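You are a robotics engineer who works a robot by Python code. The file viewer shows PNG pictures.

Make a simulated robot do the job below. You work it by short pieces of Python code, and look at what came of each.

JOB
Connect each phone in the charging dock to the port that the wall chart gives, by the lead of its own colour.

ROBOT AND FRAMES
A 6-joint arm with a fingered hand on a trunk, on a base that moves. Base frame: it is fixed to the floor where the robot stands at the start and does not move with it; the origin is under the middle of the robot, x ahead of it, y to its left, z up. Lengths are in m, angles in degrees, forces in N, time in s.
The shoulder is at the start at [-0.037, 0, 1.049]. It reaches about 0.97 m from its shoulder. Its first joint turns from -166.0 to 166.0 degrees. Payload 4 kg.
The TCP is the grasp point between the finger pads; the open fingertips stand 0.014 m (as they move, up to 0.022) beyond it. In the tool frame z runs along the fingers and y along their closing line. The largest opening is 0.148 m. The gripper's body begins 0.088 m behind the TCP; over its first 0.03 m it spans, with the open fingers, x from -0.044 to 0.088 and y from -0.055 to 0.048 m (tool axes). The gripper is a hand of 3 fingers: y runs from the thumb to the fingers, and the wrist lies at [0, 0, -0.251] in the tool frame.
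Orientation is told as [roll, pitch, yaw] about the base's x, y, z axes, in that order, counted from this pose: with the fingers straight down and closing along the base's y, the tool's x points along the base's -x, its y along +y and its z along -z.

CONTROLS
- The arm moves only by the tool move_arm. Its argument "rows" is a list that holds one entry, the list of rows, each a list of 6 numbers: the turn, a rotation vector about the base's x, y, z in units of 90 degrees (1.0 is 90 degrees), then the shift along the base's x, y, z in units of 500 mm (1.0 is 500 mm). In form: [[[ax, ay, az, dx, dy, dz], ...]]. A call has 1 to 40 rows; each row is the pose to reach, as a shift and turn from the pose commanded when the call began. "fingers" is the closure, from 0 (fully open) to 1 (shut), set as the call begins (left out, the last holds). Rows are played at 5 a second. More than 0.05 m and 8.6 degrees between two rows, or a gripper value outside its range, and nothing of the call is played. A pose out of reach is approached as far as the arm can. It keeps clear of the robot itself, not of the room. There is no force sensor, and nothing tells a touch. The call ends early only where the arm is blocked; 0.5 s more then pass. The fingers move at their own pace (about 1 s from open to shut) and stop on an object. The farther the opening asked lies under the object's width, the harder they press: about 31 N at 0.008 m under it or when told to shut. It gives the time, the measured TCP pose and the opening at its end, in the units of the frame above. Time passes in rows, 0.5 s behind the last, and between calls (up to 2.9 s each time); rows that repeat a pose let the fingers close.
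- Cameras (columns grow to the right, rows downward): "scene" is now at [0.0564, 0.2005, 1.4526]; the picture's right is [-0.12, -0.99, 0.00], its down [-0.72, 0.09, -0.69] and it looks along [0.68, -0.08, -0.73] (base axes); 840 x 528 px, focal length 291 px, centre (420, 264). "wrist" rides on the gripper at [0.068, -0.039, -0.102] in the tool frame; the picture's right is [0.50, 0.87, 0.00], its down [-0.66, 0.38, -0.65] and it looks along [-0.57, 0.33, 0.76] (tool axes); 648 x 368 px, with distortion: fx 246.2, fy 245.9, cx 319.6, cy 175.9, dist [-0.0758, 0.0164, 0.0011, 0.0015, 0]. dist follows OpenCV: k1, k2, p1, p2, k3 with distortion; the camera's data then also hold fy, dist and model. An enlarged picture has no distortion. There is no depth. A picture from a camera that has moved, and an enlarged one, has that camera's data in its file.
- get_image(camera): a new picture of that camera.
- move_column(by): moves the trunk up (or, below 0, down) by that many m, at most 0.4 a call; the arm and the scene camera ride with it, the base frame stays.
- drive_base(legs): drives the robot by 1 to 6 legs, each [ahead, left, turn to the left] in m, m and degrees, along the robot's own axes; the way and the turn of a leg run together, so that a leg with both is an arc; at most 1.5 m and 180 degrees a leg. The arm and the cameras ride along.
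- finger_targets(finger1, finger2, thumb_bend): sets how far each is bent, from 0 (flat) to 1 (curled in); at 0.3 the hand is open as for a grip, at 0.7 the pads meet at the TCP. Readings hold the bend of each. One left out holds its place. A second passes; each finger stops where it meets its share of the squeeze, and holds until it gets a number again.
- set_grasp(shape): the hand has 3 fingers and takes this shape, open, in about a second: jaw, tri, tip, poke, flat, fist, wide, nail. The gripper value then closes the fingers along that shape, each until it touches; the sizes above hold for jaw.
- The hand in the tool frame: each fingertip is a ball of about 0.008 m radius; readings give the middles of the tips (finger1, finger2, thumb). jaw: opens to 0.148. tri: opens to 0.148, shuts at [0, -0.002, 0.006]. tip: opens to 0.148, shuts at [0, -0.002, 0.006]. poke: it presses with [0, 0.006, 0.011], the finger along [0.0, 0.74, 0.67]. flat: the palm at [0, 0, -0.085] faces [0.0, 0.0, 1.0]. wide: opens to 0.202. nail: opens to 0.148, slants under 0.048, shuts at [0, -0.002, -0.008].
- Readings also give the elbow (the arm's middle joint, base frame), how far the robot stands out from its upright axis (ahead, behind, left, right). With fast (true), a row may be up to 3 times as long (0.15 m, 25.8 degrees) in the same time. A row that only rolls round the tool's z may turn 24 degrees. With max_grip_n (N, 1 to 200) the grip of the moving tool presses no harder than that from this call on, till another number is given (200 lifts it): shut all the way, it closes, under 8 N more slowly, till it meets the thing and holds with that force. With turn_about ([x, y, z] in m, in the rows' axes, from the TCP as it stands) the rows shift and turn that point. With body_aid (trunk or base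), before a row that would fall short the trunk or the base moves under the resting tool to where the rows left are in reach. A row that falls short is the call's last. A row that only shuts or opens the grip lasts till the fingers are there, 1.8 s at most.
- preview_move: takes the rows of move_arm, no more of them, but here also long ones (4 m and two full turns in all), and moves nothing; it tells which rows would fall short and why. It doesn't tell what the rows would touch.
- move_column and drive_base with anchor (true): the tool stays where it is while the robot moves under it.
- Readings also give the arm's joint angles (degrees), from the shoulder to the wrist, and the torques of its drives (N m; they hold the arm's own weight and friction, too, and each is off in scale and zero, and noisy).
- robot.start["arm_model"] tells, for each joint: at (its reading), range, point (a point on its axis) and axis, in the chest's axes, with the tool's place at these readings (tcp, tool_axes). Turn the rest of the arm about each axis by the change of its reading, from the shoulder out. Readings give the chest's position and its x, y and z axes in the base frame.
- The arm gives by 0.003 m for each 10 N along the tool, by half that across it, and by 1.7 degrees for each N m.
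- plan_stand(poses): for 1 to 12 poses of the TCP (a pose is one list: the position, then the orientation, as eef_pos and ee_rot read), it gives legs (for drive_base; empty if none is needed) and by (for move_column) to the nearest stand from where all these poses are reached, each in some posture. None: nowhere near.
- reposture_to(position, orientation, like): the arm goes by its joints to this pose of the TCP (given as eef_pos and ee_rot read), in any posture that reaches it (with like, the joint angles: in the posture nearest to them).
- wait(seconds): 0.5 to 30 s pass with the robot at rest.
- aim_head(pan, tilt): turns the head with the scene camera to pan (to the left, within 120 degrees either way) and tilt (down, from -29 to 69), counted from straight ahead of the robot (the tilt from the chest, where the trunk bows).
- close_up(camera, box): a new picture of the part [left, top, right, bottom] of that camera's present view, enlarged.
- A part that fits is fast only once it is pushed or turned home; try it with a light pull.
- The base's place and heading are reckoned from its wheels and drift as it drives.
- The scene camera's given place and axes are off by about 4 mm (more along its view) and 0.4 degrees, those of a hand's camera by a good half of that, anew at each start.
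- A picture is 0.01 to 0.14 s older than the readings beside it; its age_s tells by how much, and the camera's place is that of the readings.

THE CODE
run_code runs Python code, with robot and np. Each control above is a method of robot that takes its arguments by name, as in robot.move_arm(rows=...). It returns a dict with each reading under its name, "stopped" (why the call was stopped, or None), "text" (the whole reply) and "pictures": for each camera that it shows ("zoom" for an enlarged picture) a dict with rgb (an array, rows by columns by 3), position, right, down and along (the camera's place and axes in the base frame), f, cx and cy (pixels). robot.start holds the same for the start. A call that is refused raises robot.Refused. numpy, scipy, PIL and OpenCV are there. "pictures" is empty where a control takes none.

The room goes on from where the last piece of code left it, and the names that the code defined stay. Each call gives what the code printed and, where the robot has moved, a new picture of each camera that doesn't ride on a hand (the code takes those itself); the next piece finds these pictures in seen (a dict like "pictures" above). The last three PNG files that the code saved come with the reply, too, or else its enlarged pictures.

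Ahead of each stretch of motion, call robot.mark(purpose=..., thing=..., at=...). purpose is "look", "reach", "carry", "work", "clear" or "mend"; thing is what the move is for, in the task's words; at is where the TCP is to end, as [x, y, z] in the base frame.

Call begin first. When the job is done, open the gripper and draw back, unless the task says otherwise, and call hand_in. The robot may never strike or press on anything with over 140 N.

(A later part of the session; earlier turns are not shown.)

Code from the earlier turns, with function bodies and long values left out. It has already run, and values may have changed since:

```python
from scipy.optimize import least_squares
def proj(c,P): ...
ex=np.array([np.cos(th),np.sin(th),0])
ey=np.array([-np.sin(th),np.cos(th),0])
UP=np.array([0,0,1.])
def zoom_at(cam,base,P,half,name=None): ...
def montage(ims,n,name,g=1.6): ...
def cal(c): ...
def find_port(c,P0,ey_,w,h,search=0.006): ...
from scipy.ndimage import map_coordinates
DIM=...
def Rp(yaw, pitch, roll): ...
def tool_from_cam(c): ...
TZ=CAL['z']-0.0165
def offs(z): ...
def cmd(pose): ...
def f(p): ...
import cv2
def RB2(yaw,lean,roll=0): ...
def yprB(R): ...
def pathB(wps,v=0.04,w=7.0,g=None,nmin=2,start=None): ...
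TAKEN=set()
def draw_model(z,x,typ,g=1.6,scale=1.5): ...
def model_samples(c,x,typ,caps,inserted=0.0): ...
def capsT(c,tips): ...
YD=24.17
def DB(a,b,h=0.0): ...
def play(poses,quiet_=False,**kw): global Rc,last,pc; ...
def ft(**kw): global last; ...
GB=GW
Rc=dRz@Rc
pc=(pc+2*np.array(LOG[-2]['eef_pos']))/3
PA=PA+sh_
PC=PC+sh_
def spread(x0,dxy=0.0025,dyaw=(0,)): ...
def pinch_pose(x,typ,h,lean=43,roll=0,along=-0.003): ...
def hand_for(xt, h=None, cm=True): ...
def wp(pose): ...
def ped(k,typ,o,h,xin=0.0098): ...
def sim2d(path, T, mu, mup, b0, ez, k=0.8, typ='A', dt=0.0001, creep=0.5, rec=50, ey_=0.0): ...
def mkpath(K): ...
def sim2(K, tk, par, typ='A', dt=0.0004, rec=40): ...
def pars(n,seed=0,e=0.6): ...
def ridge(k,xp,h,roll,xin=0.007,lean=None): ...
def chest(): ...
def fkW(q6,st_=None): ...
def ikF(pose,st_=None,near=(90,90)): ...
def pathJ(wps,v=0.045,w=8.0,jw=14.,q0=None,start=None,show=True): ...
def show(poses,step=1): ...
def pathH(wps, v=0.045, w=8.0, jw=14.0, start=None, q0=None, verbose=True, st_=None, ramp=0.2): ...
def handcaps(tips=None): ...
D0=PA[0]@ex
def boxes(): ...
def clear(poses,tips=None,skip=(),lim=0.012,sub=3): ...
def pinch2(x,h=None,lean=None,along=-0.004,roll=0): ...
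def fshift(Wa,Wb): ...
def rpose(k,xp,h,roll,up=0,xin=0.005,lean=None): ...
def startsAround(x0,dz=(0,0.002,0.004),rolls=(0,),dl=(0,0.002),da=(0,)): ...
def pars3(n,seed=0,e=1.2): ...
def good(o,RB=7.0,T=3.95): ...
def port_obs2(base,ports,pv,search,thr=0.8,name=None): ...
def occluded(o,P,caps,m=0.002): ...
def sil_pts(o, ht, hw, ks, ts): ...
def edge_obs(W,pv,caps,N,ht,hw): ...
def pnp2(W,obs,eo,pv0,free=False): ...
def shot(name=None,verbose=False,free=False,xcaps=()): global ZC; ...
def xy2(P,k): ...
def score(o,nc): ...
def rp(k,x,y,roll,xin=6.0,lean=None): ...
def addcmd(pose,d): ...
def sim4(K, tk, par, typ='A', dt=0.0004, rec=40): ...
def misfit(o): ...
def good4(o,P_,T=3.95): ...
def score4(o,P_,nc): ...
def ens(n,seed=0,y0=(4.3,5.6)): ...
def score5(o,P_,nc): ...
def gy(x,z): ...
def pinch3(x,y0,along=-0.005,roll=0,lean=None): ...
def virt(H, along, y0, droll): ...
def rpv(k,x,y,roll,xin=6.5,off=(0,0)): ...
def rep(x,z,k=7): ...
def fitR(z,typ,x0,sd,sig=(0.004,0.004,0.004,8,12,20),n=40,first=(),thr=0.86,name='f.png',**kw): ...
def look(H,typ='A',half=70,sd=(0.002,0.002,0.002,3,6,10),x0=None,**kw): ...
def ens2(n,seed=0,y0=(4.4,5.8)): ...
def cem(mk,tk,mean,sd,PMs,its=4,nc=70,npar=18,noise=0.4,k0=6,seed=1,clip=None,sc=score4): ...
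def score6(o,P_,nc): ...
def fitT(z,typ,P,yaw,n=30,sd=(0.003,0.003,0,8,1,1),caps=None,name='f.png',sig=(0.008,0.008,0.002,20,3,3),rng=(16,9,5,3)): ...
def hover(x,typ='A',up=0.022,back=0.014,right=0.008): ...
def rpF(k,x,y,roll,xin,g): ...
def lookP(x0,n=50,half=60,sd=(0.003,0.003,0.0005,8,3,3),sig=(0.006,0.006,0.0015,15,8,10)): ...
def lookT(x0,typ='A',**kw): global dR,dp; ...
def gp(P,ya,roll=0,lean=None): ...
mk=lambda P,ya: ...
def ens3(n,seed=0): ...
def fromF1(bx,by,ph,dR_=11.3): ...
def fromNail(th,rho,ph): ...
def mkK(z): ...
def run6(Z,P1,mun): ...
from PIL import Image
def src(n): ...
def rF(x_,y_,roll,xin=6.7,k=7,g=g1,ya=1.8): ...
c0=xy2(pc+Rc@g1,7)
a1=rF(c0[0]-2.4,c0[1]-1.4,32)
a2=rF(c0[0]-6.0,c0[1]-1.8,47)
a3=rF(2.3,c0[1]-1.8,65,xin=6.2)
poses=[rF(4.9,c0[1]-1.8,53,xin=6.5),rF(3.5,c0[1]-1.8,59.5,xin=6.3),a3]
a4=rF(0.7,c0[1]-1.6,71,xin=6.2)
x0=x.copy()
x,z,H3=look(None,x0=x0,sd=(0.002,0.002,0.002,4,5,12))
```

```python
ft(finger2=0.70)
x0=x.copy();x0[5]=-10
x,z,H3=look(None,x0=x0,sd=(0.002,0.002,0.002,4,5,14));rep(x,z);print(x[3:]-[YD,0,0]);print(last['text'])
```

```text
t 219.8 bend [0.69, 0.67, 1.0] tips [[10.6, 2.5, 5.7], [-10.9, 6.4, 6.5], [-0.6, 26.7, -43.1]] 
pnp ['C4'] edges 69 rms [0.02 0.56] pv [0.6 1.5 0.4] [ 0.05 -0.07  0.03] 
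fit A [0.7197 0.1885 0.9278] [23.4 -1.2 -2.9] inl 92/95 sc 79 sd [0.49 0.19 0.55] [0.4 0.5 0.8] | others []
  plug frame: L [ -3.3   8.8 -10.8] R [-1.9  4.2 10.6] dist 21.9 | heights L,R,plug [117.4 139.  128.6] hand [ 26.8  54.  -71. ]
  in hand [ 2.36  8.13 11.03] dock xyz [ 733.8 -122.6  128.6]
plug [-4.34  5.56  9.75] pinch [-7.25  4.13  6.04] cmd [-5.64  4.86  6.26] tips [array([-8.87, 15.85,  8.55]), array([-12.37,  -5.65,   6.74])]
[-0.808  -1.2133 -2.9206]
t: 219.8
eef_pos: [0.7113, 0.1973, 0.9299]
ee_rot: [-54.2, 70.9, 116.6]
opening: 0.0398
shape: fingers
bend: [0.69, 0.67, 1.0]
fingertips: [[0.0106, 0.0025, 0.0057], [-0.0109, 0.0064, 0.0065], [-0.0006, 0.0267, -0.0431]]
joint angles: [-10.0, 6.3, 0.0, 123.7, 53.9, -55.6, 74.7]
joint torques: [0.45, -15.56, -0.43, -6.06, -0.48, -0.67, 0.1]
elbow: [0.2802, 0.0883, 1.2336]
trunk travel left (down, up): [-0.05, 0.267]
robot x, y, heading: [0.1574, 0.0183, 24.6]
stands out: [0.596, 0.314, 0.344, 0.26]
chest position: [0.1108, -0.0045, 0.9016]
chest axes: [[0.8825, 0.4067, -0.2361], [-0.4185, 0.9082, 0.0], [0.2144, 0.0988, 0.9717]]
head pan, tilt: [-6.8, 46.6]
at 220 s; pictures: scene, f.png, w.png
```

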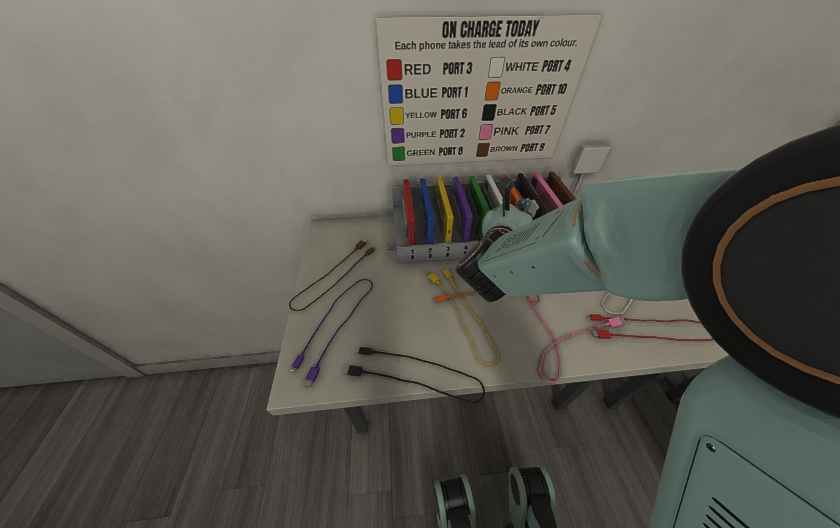

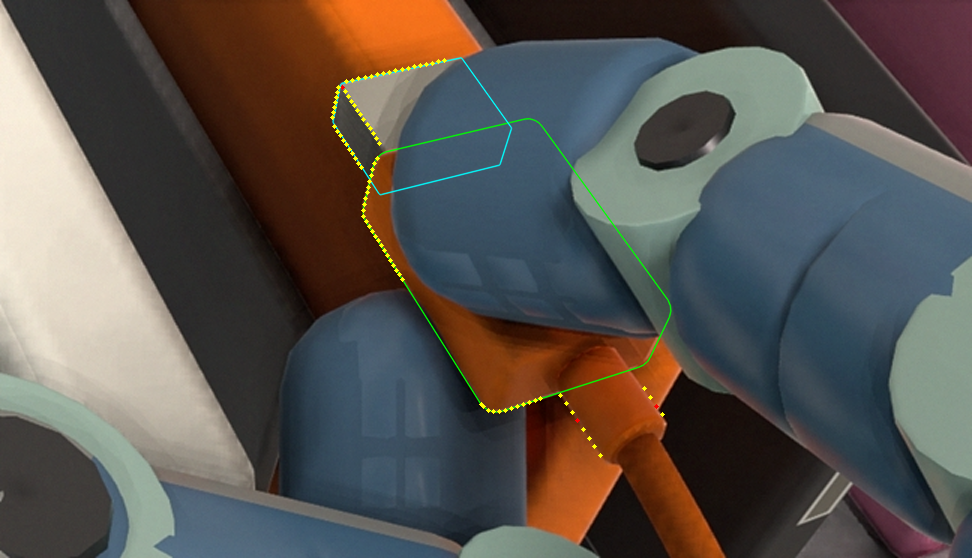

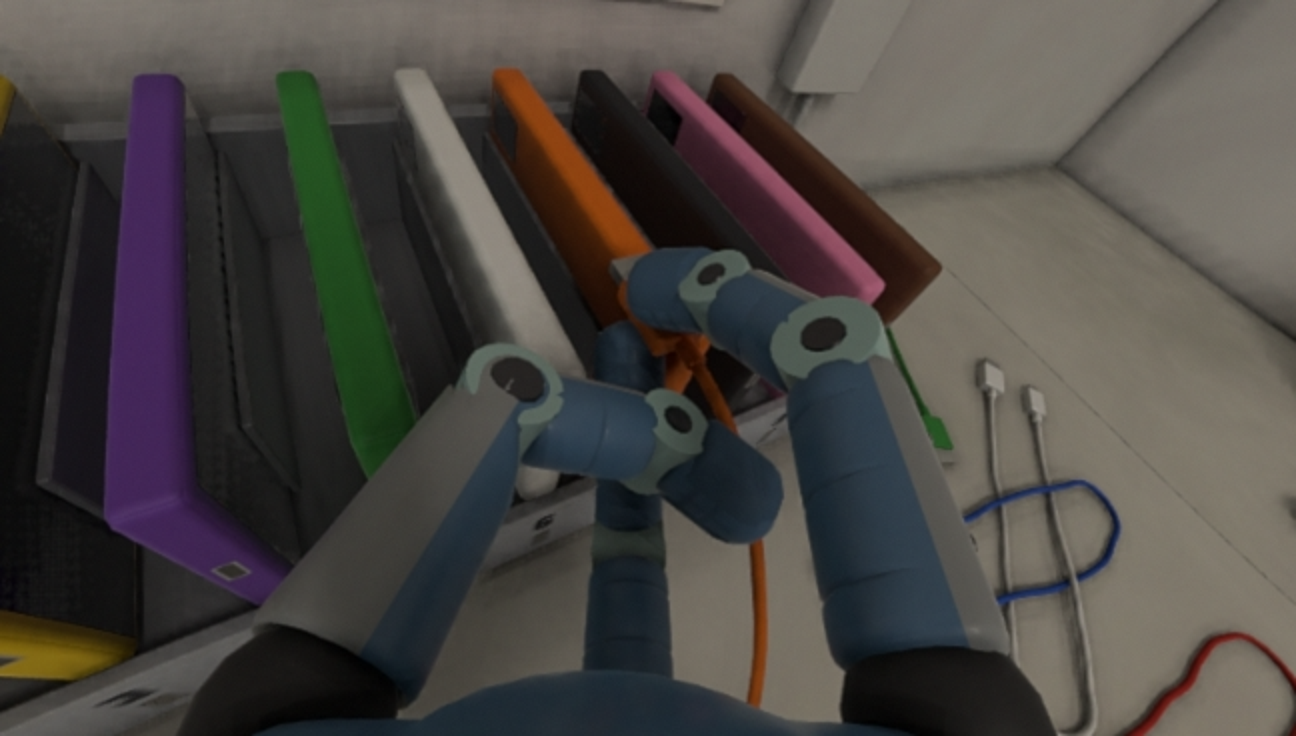

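```python
dp,dR=offs(z);HI=H3
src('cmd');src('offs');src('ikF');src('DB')
print(np.round(dp*1e3,1),PA[9]@ex,PA[9]@ey,PA[9][2]-TZ,DIM)
xt=np.r_[PA[9]-ex*0.040,YD,0,90];xt[2]=TZ+0.0079+0.004
tg=hand_for(xt,HI);print(yprB(tg[1]),ikF(tg,chest()))
xi=np.r_[PA[9]-ex*0.01135,YD,0,90];ti=hand_for(xi,HI);print(ikF(ti,chest()))
P0=pc+Rc@GB
w1=(pc-ex*0.030+UP*0.006,Rc)
Pm=P0-ex*0.062-ey*0.06-UP*0.035
poses=pathH([w1,Pm,tg[0]+tg[1]@GB+UP*0.02-ex*0.006,tg],v=0.035)
clear(poses,lim=0.02);clear([tg],sub=1,lim=0.03);clear([ti],sub=1,lim=0.03)
for p,R in poses: print(np.round([(p+R@GB)@ex*1e3,(p+R@GB)@ey*1e3,((p+R@GB)[2]-TZ)*1e3]),np.round(yprB(R)))
```

```text
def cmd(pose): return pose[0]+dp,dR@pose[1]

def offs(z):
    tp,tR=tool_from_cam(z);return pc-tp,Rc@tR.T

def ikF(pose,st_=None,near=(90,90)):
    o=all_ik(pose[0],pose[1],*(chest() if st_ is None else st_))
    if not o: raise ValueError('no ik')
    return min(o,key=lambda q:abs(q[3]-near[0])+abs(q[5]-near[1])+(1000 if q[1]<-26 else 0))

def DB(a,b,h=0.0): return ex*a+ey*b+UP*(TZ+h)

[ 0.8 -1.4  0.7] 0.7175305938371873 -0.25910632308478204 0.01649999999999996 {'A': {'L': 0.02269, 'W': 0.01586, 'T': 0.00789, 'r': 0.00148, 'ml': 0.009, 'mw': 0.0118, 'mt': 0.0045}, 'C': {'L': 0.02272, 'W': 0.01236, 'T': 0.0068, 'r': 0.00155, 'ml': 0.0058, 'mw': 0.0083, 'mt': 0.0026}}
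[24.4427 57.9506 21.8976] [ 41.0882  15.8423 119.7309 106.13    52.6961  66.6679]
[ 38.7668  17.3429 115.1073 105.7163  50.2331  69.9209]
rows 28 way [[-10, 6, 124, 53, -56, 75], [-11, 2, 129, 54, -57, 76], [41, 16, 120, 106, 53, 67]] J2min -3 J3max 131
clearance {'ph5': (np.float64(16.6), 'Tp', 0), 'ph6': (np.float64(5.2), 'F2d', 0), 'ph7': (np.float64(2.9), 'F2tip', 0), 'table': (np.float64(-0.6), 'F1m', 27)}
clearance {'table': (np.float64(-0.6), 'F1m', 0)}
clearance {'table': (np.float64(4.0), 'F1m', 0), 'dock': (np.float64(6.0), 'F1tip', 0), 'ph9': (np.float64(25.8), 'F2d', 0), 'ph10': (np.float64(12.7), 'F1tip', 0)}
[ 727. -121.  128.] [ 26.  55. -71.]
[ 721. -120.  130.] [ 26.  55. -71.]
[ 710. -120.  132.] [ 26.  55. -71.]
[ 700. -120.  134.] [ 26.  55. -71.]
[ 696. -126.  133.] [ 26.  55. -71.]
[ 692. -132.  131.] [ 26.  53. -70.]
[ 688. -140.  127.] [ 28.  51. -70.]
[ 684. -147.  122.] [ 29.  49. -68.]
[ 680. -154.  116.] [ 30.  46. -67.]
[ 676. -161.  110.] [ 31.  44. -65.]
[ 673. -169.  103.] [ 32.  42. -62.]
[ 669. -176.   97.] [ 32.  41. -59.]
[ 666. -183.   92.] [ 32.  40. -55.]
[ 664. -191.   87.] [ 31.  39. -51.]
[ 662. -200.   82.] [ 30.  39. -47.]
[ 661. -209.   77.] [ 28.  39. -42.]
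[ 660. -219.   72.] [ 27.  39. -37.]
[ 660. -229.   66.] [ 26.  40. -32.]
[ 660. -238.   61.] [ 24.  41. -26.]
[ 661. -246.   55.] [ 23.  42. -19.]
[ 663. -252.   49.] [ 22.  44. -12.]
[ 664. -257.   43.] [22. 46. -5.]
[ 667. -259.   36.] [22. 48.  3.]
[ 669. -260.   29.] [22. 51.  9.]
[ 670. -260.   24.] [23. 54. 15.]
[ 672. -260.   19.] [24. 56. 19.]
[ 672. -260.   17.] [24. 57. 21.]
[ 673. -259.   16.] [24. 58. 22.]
at 220 s; pictures: none, as the robot has not moved
```

```python
gU=np.mean(np.array(last['fingertips'][:2]),0)
def poseU(P,yaw=YD,lean=55,roll=10,g=None):
    R=RB2(yaw,lean,roll);return cmd((P-R@(gU if g is None else g),R))
Pt=DB(D0-0.043,PA[9]@ey,0.019)
tg=poseU(Pt)
poses=pathH([w1,Pm,Pt+UP*0.018-ex*0.006,tg],v=0.04)
clear(poses,lim=0.02)
robot.mark(purpose='carry',thing='orange lead, dock plug',at=tg[0].tolist())
play(poses)
x,z,H4=look(HI);print(x[3:]-[YD,0,0])
```

```text
rows 24 way [[-10, 6, 124, 53, -56, 75], [-11, 2, 129, 54, -57, 76], [38, 12, 121, 108, 43, 58]] J2min -2 J3max 131
clearance {'ph5': (np.float64(16.7), 'Tp', 0), 'ph6': (np.float64(5.3), 'F2d', 0), 'ph7': (np.float64(3.0), 'F2tip', 0), 'table': (np.float64(5.9), 'F1m', 23)}
t 225.0 tips [[9.2, 1.8, 4.9], [-10.8, 6.0, 7.9], [-0.6, 26.7, -43.1]] q [38, 12, 121, 108, 43, 58] tq [2.92, -16.02, -5.68, 0.74, 0.57, 0.05] err [ 0.8  0.8 -0.3]
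pnp ['A9', 'A10', 'C8', 'C9', 'C10'] edges 0 rms [0.02 0.  ] pv [ 1.1  0.5 -0.3] [0.06 0.09 0.07] 
fit A [0.7252 0.0385 0.8098] [23.5 -3.  77. ] inl 54/58 sc 37 sd [0.38 1.86 1.51] [1.5 1.6 1.4] | others []
  plug frame: L [-2.7  9.6 -9.5] R [-2.6  6.4 10.9] dist 20.7 | heights L,R,plug [17.9 19.4 10.6] hand [24.3 55.6 10.2]
  in hand [ 1.78  9.05 12.07] dock xyz [ 677.4 -261.8   10.6]
[-0.6458 -3.0195 77.0418]
at 225 s; pictures: scene, f.png, w.png
```

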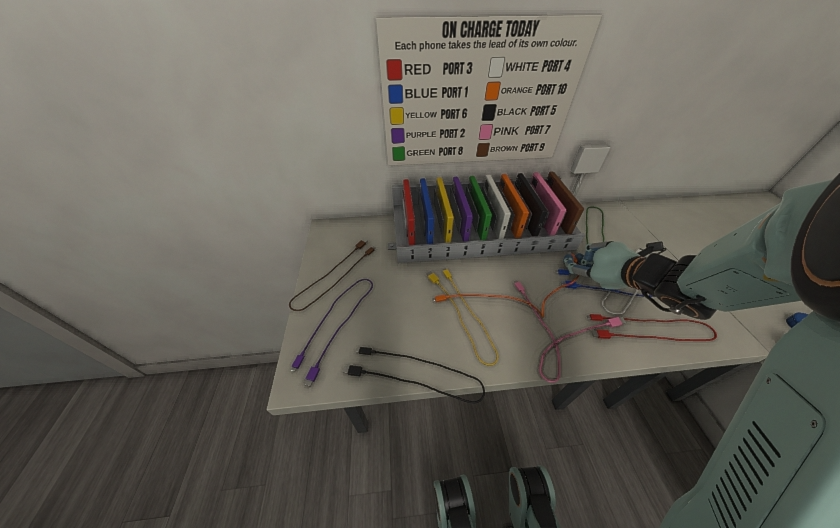

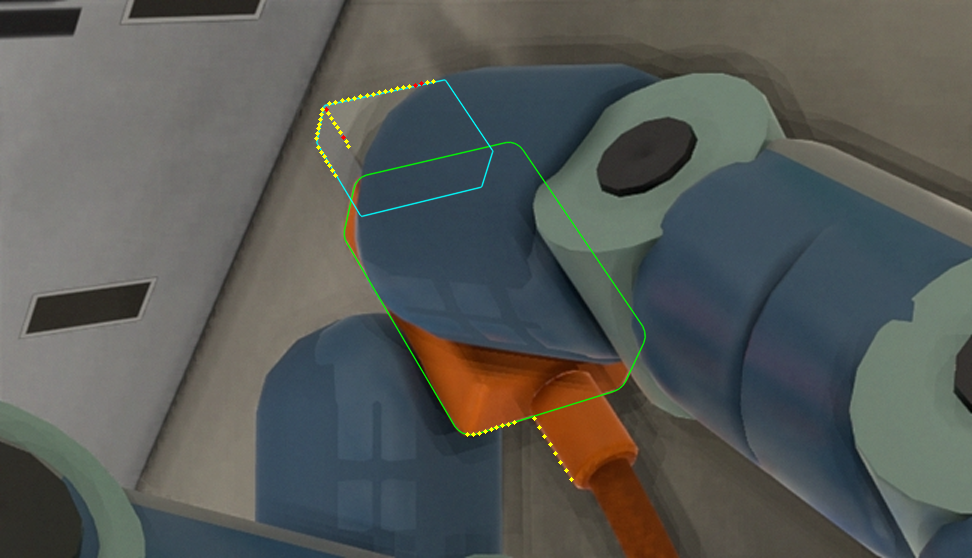

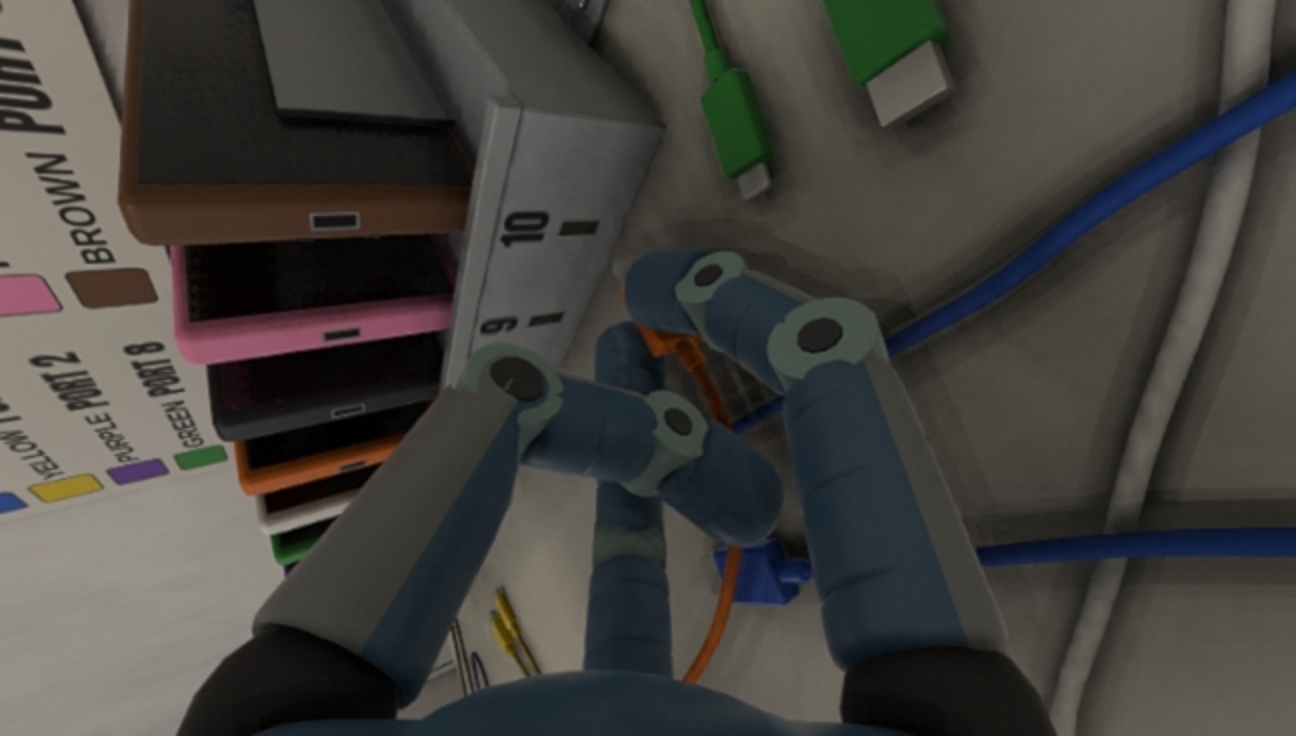

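```python
dp,dR=offs(z)
gU=np.mean(np.array(last['fingertips'][:2]),0)
Pt2=DB(D0-0.043,PA[9]@ey,0.0085)
tg=poseU(Pt2,lean=53,roll=6)
poses=pathB([(tg[0]+tg[1]@GB,yprB(tg[1]))],v=0.004)
print(len(poses));clear(poses,lim=0.02)
robot.mark(purpose='work',thing='orange lead, dock plug (stand it square on the table)',at=tg[0].tolist())
play(poses,max_grip_n=6)
x0=x.copy();x0[2]=TZ+0.0079;x0[4]=0;x0[5]=88
x,z,H4=look(None,x0=x0,sd=(0.0015,0.0015,0.0005,3,2,5));print(x[3:]-[YD,0,0])
```

```text
5
clearance {'table': (np.float64(-0.8), 'F1m', 4)}
t 226.3 tips [[9.0, -2.1, 4.2], [-10.9, 5.2, 6.3], [0.4, 25.9, -44.2]] q [36, 11, 122, 108, 38, 55] tq [1.44, -13.9, -3.87, -0.11, 0.17, 0.12] err [-0.2  0.1  1. ]
pnp ['A9', 'A10', 'C8', 'C9', 'C10'] edges 0 rms [0.01 0.  ] pv [1.6 0.  0.7] [ 0.02  0.19 -0.03] 
fit A [0.7249 0.0402 0.8073] [25.3 -0.6 72.6] inl 88/89 sc 71 sd [0.27 0.78 0.65] [0.3 0.5 0.8] | others []
  plug frame: L [-4.6  5.3 -9.9] R [-2.2  4.  11.2] dist 21.3 | heights L,R,plug [10.2 15.3  8.1] hand [24.4 52.9  5.8]
  in hand [ 0.23  3.14 10.17] dock xyz [ 677.8 -260.1    8.1]
[ 1.0989 -0.5526 72.6028]
at 226 s; pictures: scene, f.png, w.png
```

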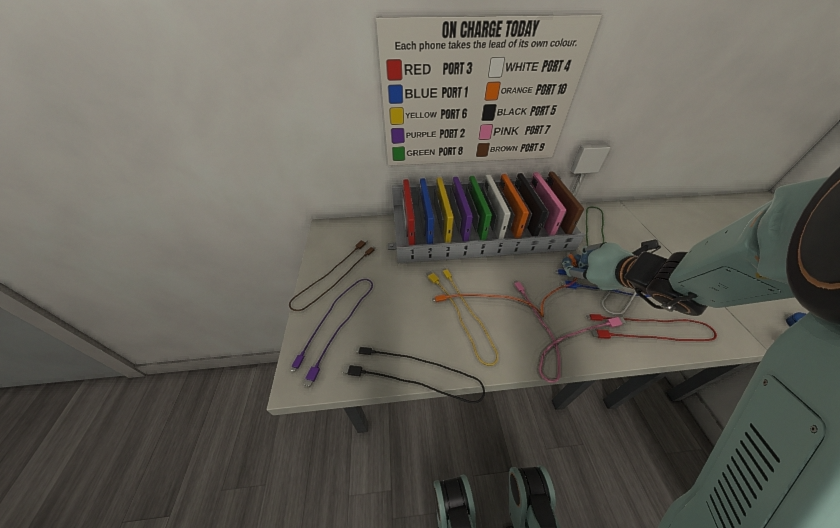

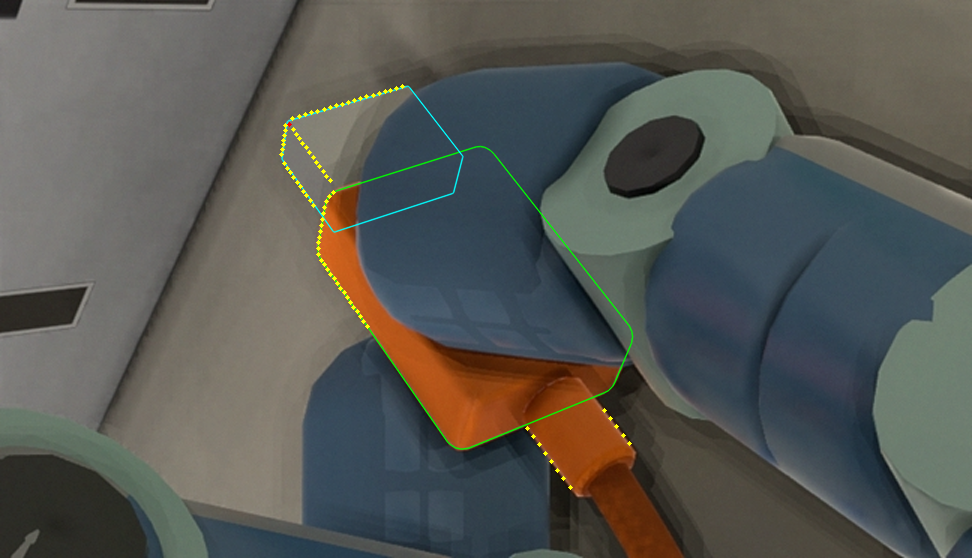

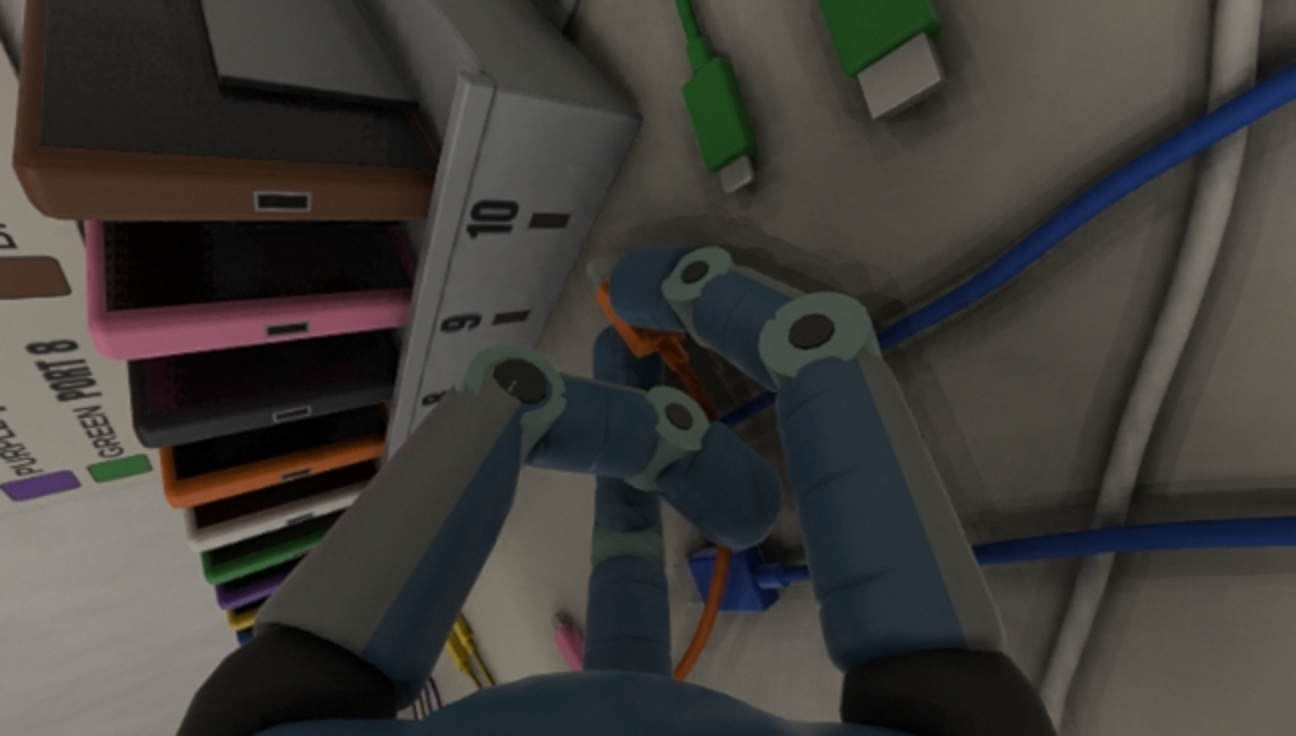

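```python
dp,dR=offs(z)
def xport(typ,k,gap,roll=90):
    D=DIM[typ];P=(PA if typ=='A' else PC)[k-1]
    return np.r_[P-ex*(D['L']/2+D['ml']+gap),YD,0,roll]
def relport(x,typ,k,P=None):
    D=DIM[typ];P=(PA if typ=='A' else PC)[k-1] if P is None else P
    tip=x[:3]+Rp(*x[3:6])@np.array([D['L']/2+D['ml'],0,0])-P
    print('  tip rel port: ahead %.2f left %.2f up %.2f | yaw %.1f pitch %.1f roll %.1f'%(tip@ex*1e3,tip@ey*1e3,tip[2]*1e3,x[3]-YD,x[4],x[5]));return tip
xt=xport('A',10,0.007,roll=88);xt[2]+=0.002
tg=hand_for(xt,H4);print(yprB(tg[1]))
mid=(pc+UP*0.006,Rc)
poses=pathB([(mid[0]+Rc@GB,yprB(Rc)+[0,0,3]),(tg[0]+tg[1]@GB,yprB(tg[1]))],v=0.008,w=4)
print(len(poses));clear(poses,lim=0.02)
robot.mark(purpose='carry',thing='orange lead, dock plug to port 10',at=tg[0].tolist())
play(poses,max_grip_n=14)
x,z,H4=look(H4,sd=(0.0015,0.0015,0.0015,3,3,5));relport(x,'A',10)
```

```text
[23.1866 53.0386 21.1555]
6
clearance {'table': (np.float64(0.3), 'F1m', 0)}
t 227.9 tips [[7.6, -0.2, 4.4], [-11.4, 6.9, 7.9], [-1.1, 27.9, -41.8]] q [39, 15, 116, 99, 48, 75] tq [3.26, -16.57, -6.01, 0.69, 0.55, 0.09] err [-0.9 -0.1 -0.1]
pnp ['A9', 'A10', 'C9', 'C10'] edges 0 rms [0.02 0.  ] pv [0.4 1.  0. ] [-0.07  0.09 -0.06] 
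fit A [0.7344 0.0474 0.8138] [24.8 -1.4 89.7] inl 60/78 sc 40 sd [0.13 0.94 0.52] [0.8 0.6 1.4] | others []
  plug frame: L [ -3.5   5.2 -10.4] R [-2.6  5.5 10.2] dist 20.6 | heights L,R,plug [19.9 20.3 14.6] hand [23.3 53.2 21.2]
  in hand [ 0.14  5.66 10.99] dock xyz [ 689.4 -257.4   14.6]
  tip rel port: ahead -7.76 left 1.97 up -2.39 | yaw 0.6 pitch -1.4 roll 89.7
at 228 s; pictures: scene, f.png, w.png
```

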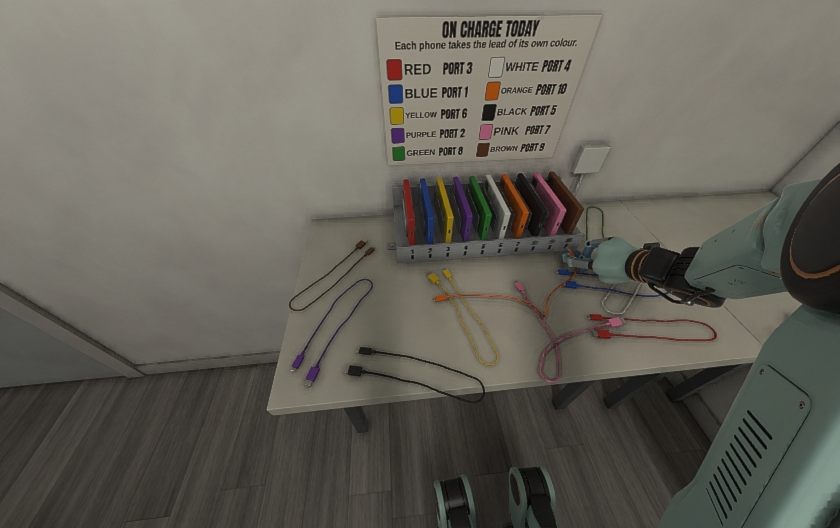

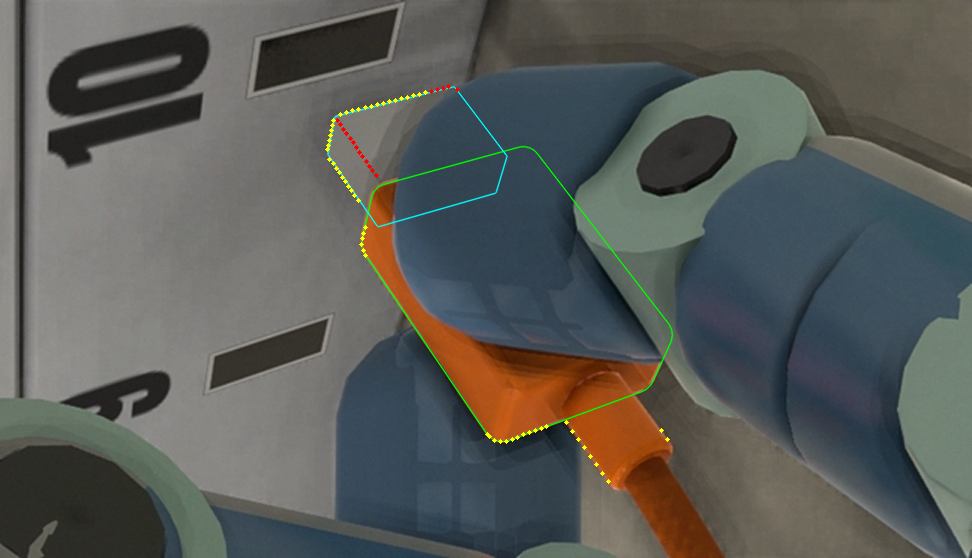

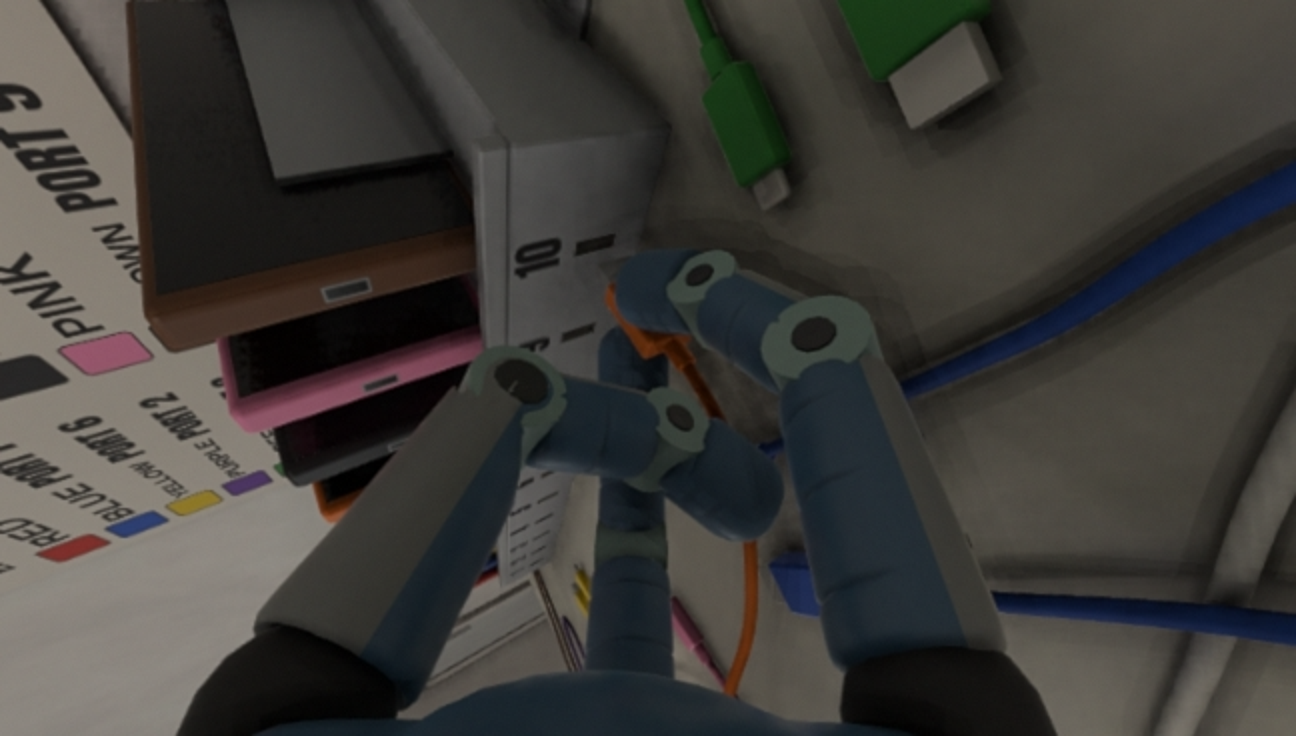

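```python
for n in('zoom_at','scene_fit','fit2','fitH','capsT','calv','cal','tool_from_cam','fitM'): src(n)
S=robot.get_image(camera='scene')['pictures']['scene']
zs=zoom_at('scene',S,x[:3],40)
Image.fromarray(zs['rgb']).resize((zs['rgb'].shape[1]*2,zs['rgb'].shape[0]*2),Image.BICUBIC).save('s.png');Image.fromarray(z['rgb']).save('z.png');print(zs['rgb'].shape,zs['f'],z['rgb'].shape,z['f'])
v=x[:3]-np.array(z['position']);print(np.linalg.norm(v),np.array([v@ex,v@ey,v[2]])/np.linalg.norm(v))
```

```text
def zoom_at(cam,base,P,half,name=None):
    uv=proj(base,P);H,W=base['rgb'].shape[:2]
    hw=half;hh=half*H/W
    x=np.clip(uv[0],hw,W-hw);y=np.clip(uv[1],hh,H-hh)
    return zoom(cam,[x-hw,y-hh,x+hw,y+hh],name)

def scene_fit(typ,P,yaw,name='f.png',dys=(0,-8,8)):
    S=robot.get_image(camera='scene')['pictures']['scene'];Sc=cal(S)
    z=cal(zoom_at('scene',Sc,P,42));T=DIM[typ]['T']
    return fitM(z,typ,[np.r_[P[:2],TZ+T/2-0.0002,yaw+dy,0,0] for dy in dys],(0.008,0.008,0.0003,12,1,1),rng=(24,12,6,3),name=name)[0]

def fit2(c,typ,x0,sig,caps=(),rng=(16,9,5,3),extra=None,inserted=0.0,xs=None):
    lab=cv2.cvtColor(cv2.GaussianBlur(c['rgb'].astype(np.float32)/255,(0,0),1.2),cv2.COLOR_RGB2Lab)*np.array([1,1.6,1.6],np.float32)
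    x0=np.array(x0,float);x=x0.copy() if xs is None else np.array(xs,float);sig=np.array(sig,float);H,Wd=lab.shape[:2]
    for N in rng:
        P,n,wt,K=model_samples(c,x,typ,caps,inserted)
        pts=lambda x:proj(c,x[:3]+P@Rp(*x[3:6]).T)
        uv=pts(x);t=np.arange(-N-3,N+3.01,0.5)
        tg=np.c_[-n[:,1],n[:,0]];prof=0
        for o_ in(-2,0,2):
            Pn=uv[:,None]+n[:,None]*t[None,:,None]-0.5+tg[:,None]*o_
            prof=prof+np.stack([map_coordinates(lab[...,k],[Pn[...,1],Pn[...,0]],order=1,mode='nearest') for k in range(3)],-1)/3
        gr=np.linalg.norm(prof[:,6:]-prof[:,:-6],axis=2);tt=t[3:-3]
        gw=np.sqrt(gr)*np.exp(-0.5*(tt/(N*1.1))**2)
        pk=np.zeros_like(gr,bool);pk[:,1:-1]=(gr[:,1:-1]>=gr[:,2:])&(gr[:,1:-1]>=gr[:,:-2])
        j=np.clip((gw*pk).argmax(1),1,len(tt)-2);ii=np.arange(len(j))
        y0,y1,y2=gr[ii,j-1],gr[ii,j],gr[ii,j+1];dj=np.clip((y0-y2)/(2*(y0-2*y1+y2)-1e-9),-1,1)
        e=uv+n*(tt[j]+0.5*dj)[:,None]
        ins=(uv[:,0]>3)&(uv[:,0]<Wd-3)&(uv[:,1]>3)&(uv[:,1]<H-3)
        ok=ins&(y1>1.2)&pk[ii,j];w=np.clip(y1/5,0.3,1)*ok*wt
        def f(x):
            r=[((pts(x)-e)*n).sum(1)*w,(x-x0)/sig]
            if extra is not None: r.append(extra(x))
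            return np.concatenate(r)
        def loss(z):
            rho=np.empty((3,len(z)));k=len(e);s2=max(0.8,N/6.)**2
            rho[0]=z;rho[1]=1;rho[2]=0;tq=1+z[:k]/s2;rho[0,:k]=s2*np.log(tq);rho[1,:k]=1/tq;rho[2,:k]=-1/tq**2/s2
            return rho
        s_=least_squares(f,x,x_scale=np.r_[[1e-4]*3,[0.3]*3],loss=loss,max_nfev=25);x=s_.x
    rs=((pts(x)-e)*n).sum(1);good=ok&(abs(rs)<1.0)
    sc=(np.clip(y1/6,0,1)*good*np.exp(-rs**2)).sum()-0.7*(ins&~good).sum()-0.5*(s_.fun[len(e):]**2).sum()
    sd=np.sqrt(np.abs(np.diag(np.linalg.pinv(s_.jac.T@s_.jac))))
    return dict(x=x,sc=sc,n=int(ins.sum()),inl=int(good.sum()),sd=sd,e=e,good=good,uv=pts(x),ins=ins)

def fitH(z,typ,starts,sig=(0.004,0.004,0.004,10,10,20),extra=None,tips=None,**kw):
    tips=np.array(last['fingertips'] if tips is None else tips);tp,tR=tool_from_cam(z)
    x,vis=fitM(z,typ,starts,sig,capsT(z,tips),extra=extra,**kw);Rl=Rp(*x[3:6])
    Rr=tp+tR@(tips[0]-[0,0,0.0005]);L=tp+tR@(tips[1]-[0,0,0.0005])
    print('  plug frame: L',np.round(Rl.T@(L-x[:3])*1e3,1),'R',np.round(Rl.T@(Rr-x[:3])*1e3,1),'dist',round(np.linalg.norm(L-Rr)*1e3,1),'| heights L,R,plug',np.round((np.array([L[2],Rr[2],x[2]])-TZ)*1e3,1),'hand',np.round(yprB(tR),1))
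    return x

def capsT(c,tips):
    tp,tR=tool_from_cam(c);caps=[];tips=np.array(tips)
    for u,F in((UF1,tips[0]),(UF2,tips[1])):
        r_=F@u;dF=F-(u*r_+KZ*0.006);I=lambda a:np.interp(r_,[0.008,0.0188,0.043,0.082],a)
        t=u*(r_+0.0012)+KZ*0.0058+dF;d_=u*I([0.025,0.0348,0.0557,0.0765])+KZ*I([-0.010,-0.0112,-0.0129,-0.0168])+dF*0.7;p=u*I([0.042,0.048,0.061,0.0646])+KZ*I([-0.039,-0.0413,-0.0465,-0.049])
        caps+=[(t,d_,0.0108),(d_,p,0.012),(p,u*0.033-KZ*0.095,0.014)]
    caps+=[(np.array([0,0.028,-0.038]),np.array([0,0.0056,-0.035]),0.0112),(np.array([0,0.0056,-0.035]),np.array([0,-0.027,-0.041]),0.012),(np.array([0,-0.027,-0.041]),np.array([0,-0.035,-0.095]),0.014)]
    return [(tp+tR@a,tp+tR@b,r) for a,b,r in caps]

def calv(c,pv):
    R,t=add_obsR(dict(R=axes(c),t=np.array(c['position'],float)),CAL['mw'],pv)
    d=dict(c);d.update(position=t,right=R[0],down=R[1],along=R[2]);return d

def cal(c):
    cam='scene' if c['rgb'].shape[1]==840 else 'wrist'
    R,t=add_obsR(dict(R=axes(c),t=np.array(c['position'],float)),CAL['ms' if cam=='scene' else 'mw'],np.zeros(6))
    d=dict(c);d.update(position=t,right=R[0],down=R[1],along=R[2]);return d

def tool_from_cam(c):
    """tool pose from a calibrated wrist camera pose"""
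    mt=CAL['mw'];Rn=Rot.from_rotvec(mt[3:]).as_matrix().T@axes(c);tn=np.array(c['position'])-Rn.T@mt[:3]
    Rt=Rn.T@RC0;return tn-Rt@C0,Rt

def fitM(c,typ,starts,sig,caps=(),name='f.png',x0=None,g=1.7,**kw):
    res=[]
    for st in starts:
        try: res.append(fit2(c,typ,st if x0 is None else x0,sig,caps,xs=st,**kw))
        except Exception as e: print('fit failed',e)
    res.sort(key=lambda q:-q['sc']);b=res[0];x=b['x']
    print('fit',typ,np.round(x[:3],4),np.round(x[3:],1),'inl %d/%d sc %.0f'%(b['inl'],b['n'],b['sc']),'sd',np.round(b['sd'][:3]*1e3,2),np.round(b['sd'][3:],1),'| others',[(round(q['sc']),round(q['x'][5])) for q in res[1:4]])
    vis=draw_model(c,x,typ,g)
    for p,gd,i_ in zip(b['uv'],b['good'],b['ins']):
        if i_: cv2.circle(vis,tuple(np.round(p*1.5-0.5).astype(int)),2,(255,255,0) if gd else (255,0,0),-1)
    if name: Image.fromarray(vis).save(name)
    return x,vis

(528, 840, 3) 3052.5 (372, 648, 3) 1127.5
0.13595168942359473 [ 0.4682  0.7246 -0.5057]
at 228 s; pictures: s.png, z.png
```

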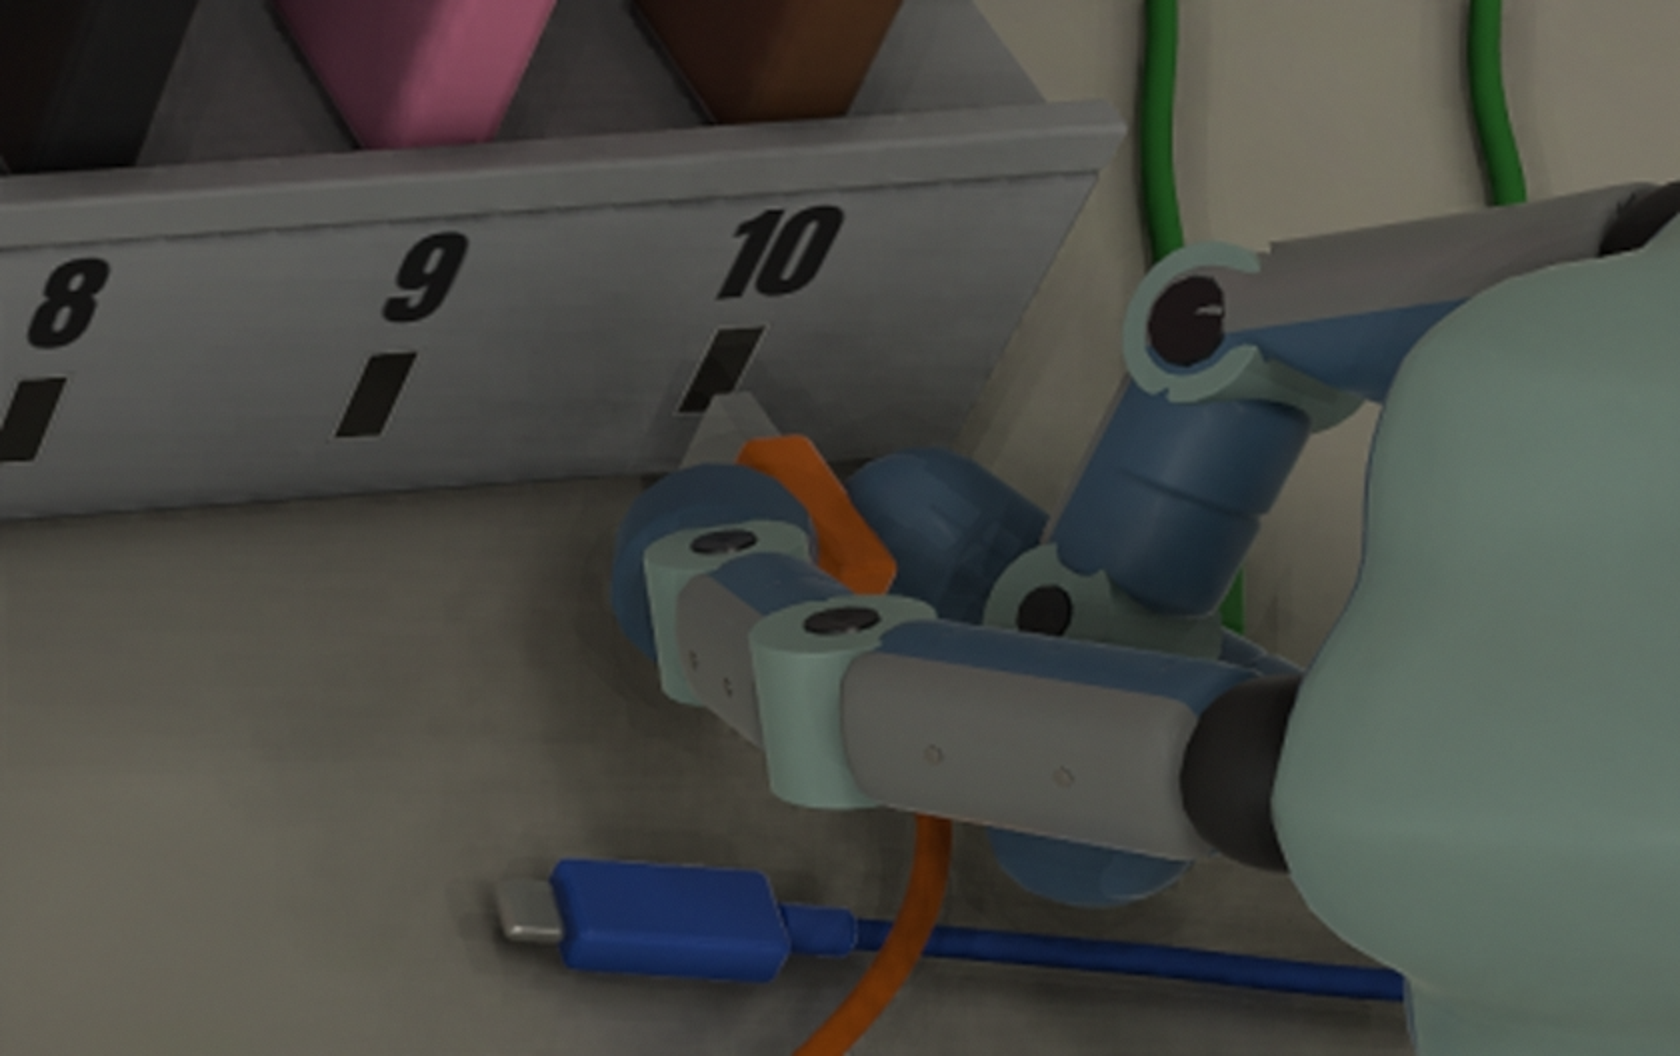

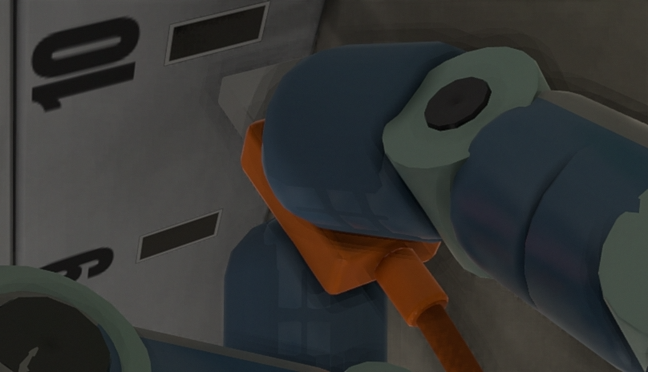

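```python
def edges1(c,lab,x,typ,caps,inserted,N):
    H,Wd=lab.shape[:2];P,n,wt,K=model_samples(c,x,typ,caps,inserted)
    if len(P)<2: return None
    uv=proj(c,x[:3]+P@Rp(*x[3:6]).T);t=np.arange(-N-3,N+3.01,0.5);tg=np.c_[-n[:,1],n[:,0]];prof=0
    for o_ in(-2,0,2):
        Pn=uv[:,None]+n[:,None]*t[None,:,None]-0.5+tg[:,None]*o_
        prof=prof+np.stack([map_coordinates(lab[...,k],[Pn[...,1],Pn[...,0]],order=1,mode='nearest') for k in range(3)],-1)/3
    gr=np.linalg.norm(prof[:,6:]-prof[:,:-6],axis=2);tt=t[3:-3];gw=np.sqrt(gr)*np.exp(-0.5*(tt/(N*1.1))**2)
    pk=np.zeros_like(gr,bool);pk[:,1:-1]=(gr[:,1:-1]>=gr[:,2:])&(gr[:,1:-1]>=gr[:,:-2])
    j=np.clip((gw*pk).argmax(1),1,len(tt)-2);ii=np.arange(len(j));y0,y1,y2=gr[ii,j-1],gr[ii,j],gr[ii,j+1];dj=np.clip((y0-y2)/(2*(y0-2*y1+y2)-1e-9),-1,1)
    e=uv+n*(tt[j]+0.5*dj)[:,None];ins=(uv[:,0]>3)&(uv[:,0]<Wd-3)&(uv[:,1]>3)&(uv[:,1]<H-3);ok=ins&(y1>1.0)&pk[ii,j]
    return dict(c=c,P=P,n=n,e=e,ins=ins,ok=ok,y1=y1,w=np.clip(y1/5,0.3,1)*ok*wt)
def labof(c): return cv2.cvtColor(cv2.GaussianBlur(c['rgb'].astype(np.float32)/255,(0,0),1.2),cv2.COLOR_RGB2Lab)*np.array([1,1.6,1.6],np.float32)
def fitJ1(cs,labs,typ,x0,xs,sig,caps,rng=(12,7,4,3),inserted=0.0,extra=None):
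    x=np.array(xs,float);sig=np.array(sig,float)
    for N in rng:
        E=[q for q in(edges1(c,l,x,typ,caps,inserted,N) for c,l in zip(cs,labs)) if q is not None];k=sum(len(q['e']) for q in E)
        def rs(x,q): return ((proj(q['c'],x[:3]+q['P']@Rp(*x[3:6]).T)-q['e'])*q['n']).sum(1)
        f=lambda x:np.concatenate([rs(x,q)*q['w'] for q in E]+[(x-x0)/sig]+([extra(x)] if extra else []))
        def loss(z):
            rho=np.empty((3,len(z)));s2=max(0.8,N/6.)**2;rho[0]=z;rho[1]=1;rho[2]=0;tq=1+z[:k]/s2;rho[0,:k]=s2*np.log(tq);rho[1,:k]=1/tq;rho[2,:k]=-1/tq**2/s2;return rho
        s_=least_squares(f,x,x_scale=np.r_[[1e-4]*3,[0.3]*3],loss=loss,max_nfev=25);x=s_.x
    sc=-0.5*(s_.fun[k:]**2).sum()
    for q in E:
        r=rs(x,q);q['good']=q['ok']&(abs(r)<1.0);sc+=(np.clip(q['y1']/6,0,1)*q['good']*np.exp(-r**2)).sum()-0.7*(q['ins']&~q['good']).sum()
    return dict(x=x,sc=sc,E=E,sd=np.sqrt(np.abs(np.diag(np.linalg.pinv(s_.jac.T@s_.jac)))))
def fitJ(cs,typ,x0,sd,sig=(0.004,0.004,0.004,8,12,20),n=14,inserted=0.0,name='f.png',extra=None,thr=0.88,caps=None):
    caps=capsT(cs[0],last['fingertips']) if caps is None else caps;labs=[labof(c) for c in cs];g=np.random.default_rng(1);best=None;x0=np.array(x0,float)
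    for i in range(n):
        try: r=fitJ1(cs,labs,typ,x0,x0+(g.normal(size=6)*np.array(sd) if i else 0),sig,caps,inserted=inserted,extra=extra)
        except Exception as e: continue
        if best is None or r['sc']>best['sc']: best=r
        if i>1 and sum(q['good'].sum() for q in best['E'])>thr*sum(q['ins'].sum() for q in best['E']): break
    x=best['x'];ims=[]
    print('fitJ',typ,np.round([x[:3]@ex*1e3,x[:3]@ey*1e3,(x[2]-TZ)*1e3],2),np.round(x[3:]-[YD,0,0],1),'inl',['%d/%d'%(q['good'].sum(),q['ins'].sum()) for q in best['E']],'sd',np.round(best['sd'][:3]*1e3,2),np.round(best['sd'][3:],1))
    for q in best['E']:
        c=q['c'];s=1.5 if c['rgb'].shape[1]<800 else 2.5;vis=draw_model(c,x,typ,1.7,s);uv=proj(c,x[:3]+q['P']@Rp(*x[3:6]).T)
        for p,gd in zip(uv,q['good']): cv2.circle(vis,tuple(np.round(p*s-0.5).astype(int)),1,(255,255,0) if gd else (255,0,0),-1)
        u=proj(c,x[:3]+Rp(*x[3:6])[:,0]*0.004)*s;u0=int(np.clip(u[0]-290,0,vis.shape[1]-580));v0=int(np.clip(u[1]-275,0,vis.shape[0]-550));ims.append(vis[v0:v0+550,u0:u0+580])
    if name: montage(ims,len(ims),name,1.0)
    tp,tR=tool_from_cam(cs[0]);Rl=Rp(*x[3:6]);T=[tp+tR@np.array(t) for t in last['fingertips'][:2]]
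    print('  plug frame: L',np.round(Rl.T@(T[1]-x[:3])*1e3,1),'R',np.round(Rl.T@(T[0]-x[:3])*1e3,1),'heights L,R',np.round((np.array([T[1][2],T[0][2]])-TZ)*1e3,1),'hand',np.round(yprB(tR),1))
    return x
def tie(c,ports,search=0.002,thr=0.75):
    ds=[];ws=[]
    for typ,k,wt in ports:
        if not 1<=k<=10 or (typ,k) in TAKEN: continue
        Pg=(PA if typ=='A' else PC)[k-1];w,h=(0.0055,0.013) if typ=='A' else (0.0036,0.0094);uv=proj(c,Pg)
        if not(25<uv[0]<c['rgb'].shape[1]-25 and 25<uv[1]<c['rgb'].shape[0]-25): continue
        P,s,_=find_port(c,Pg,ey,w,h,search);print('   tie',typ,k,round(s,2),np.round([(P-Pg)@ey*1e3,(P-Pg)[2]*1e3],2),end=';')
        if s>thr: ds.append(Pg-P);ws.append(wt*(s-thr))
    print();d=dict(c)
    if ds: d['position']=np.array(c['position'])+np.average(ds,0,ws)
    return d
def scene_zoom(P,half=40):
    S=robot.get_image(camera='scene')['pictures']['scene'];return cal(zoom_at('scene',cal(S),P,half))
zs=tie(scene_zoom(PA[9]-ex*0.015),[('A',8,1),('A',9,1),('A',10,0.1)],0.004)
zw=tie(z,[('A',10,1),('A',9,0.3)])
x=fitJ([zw,zs],'A',x,(0.0007,0.0007,0.0007,1,1,2));relport(x,'A',10)
```

```text
tie A 8 0.97 [0.15 0.2 ];   tie A 9 0.97 [0.15 0.2 ];   tie A 10 0.8 [0.25 0.3 ];
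   tie A 10 0.92 [0. 0.];   tie A 9 0.95 [0.   0.05];
fitJ A [ 690.29 -256.51   14.04] [ 1.1 -1.6 89.6] inl ['53/66', '64/69'] sd [0.06 0.1  0.06] [0.3 0.3 0.8]
  plug frame: L [-3.9  5.5 -9.7] R [-3.1  5.7 10.9] heights L,R [19.6 20. ] hand [23.3 53.2 21.2]
  tip rel port: ahead -6.91 left 2.97 up -3.04 | yaw 1.1 pitch -1.6 roll 89.6
at 228 s; pictures: f.png
```

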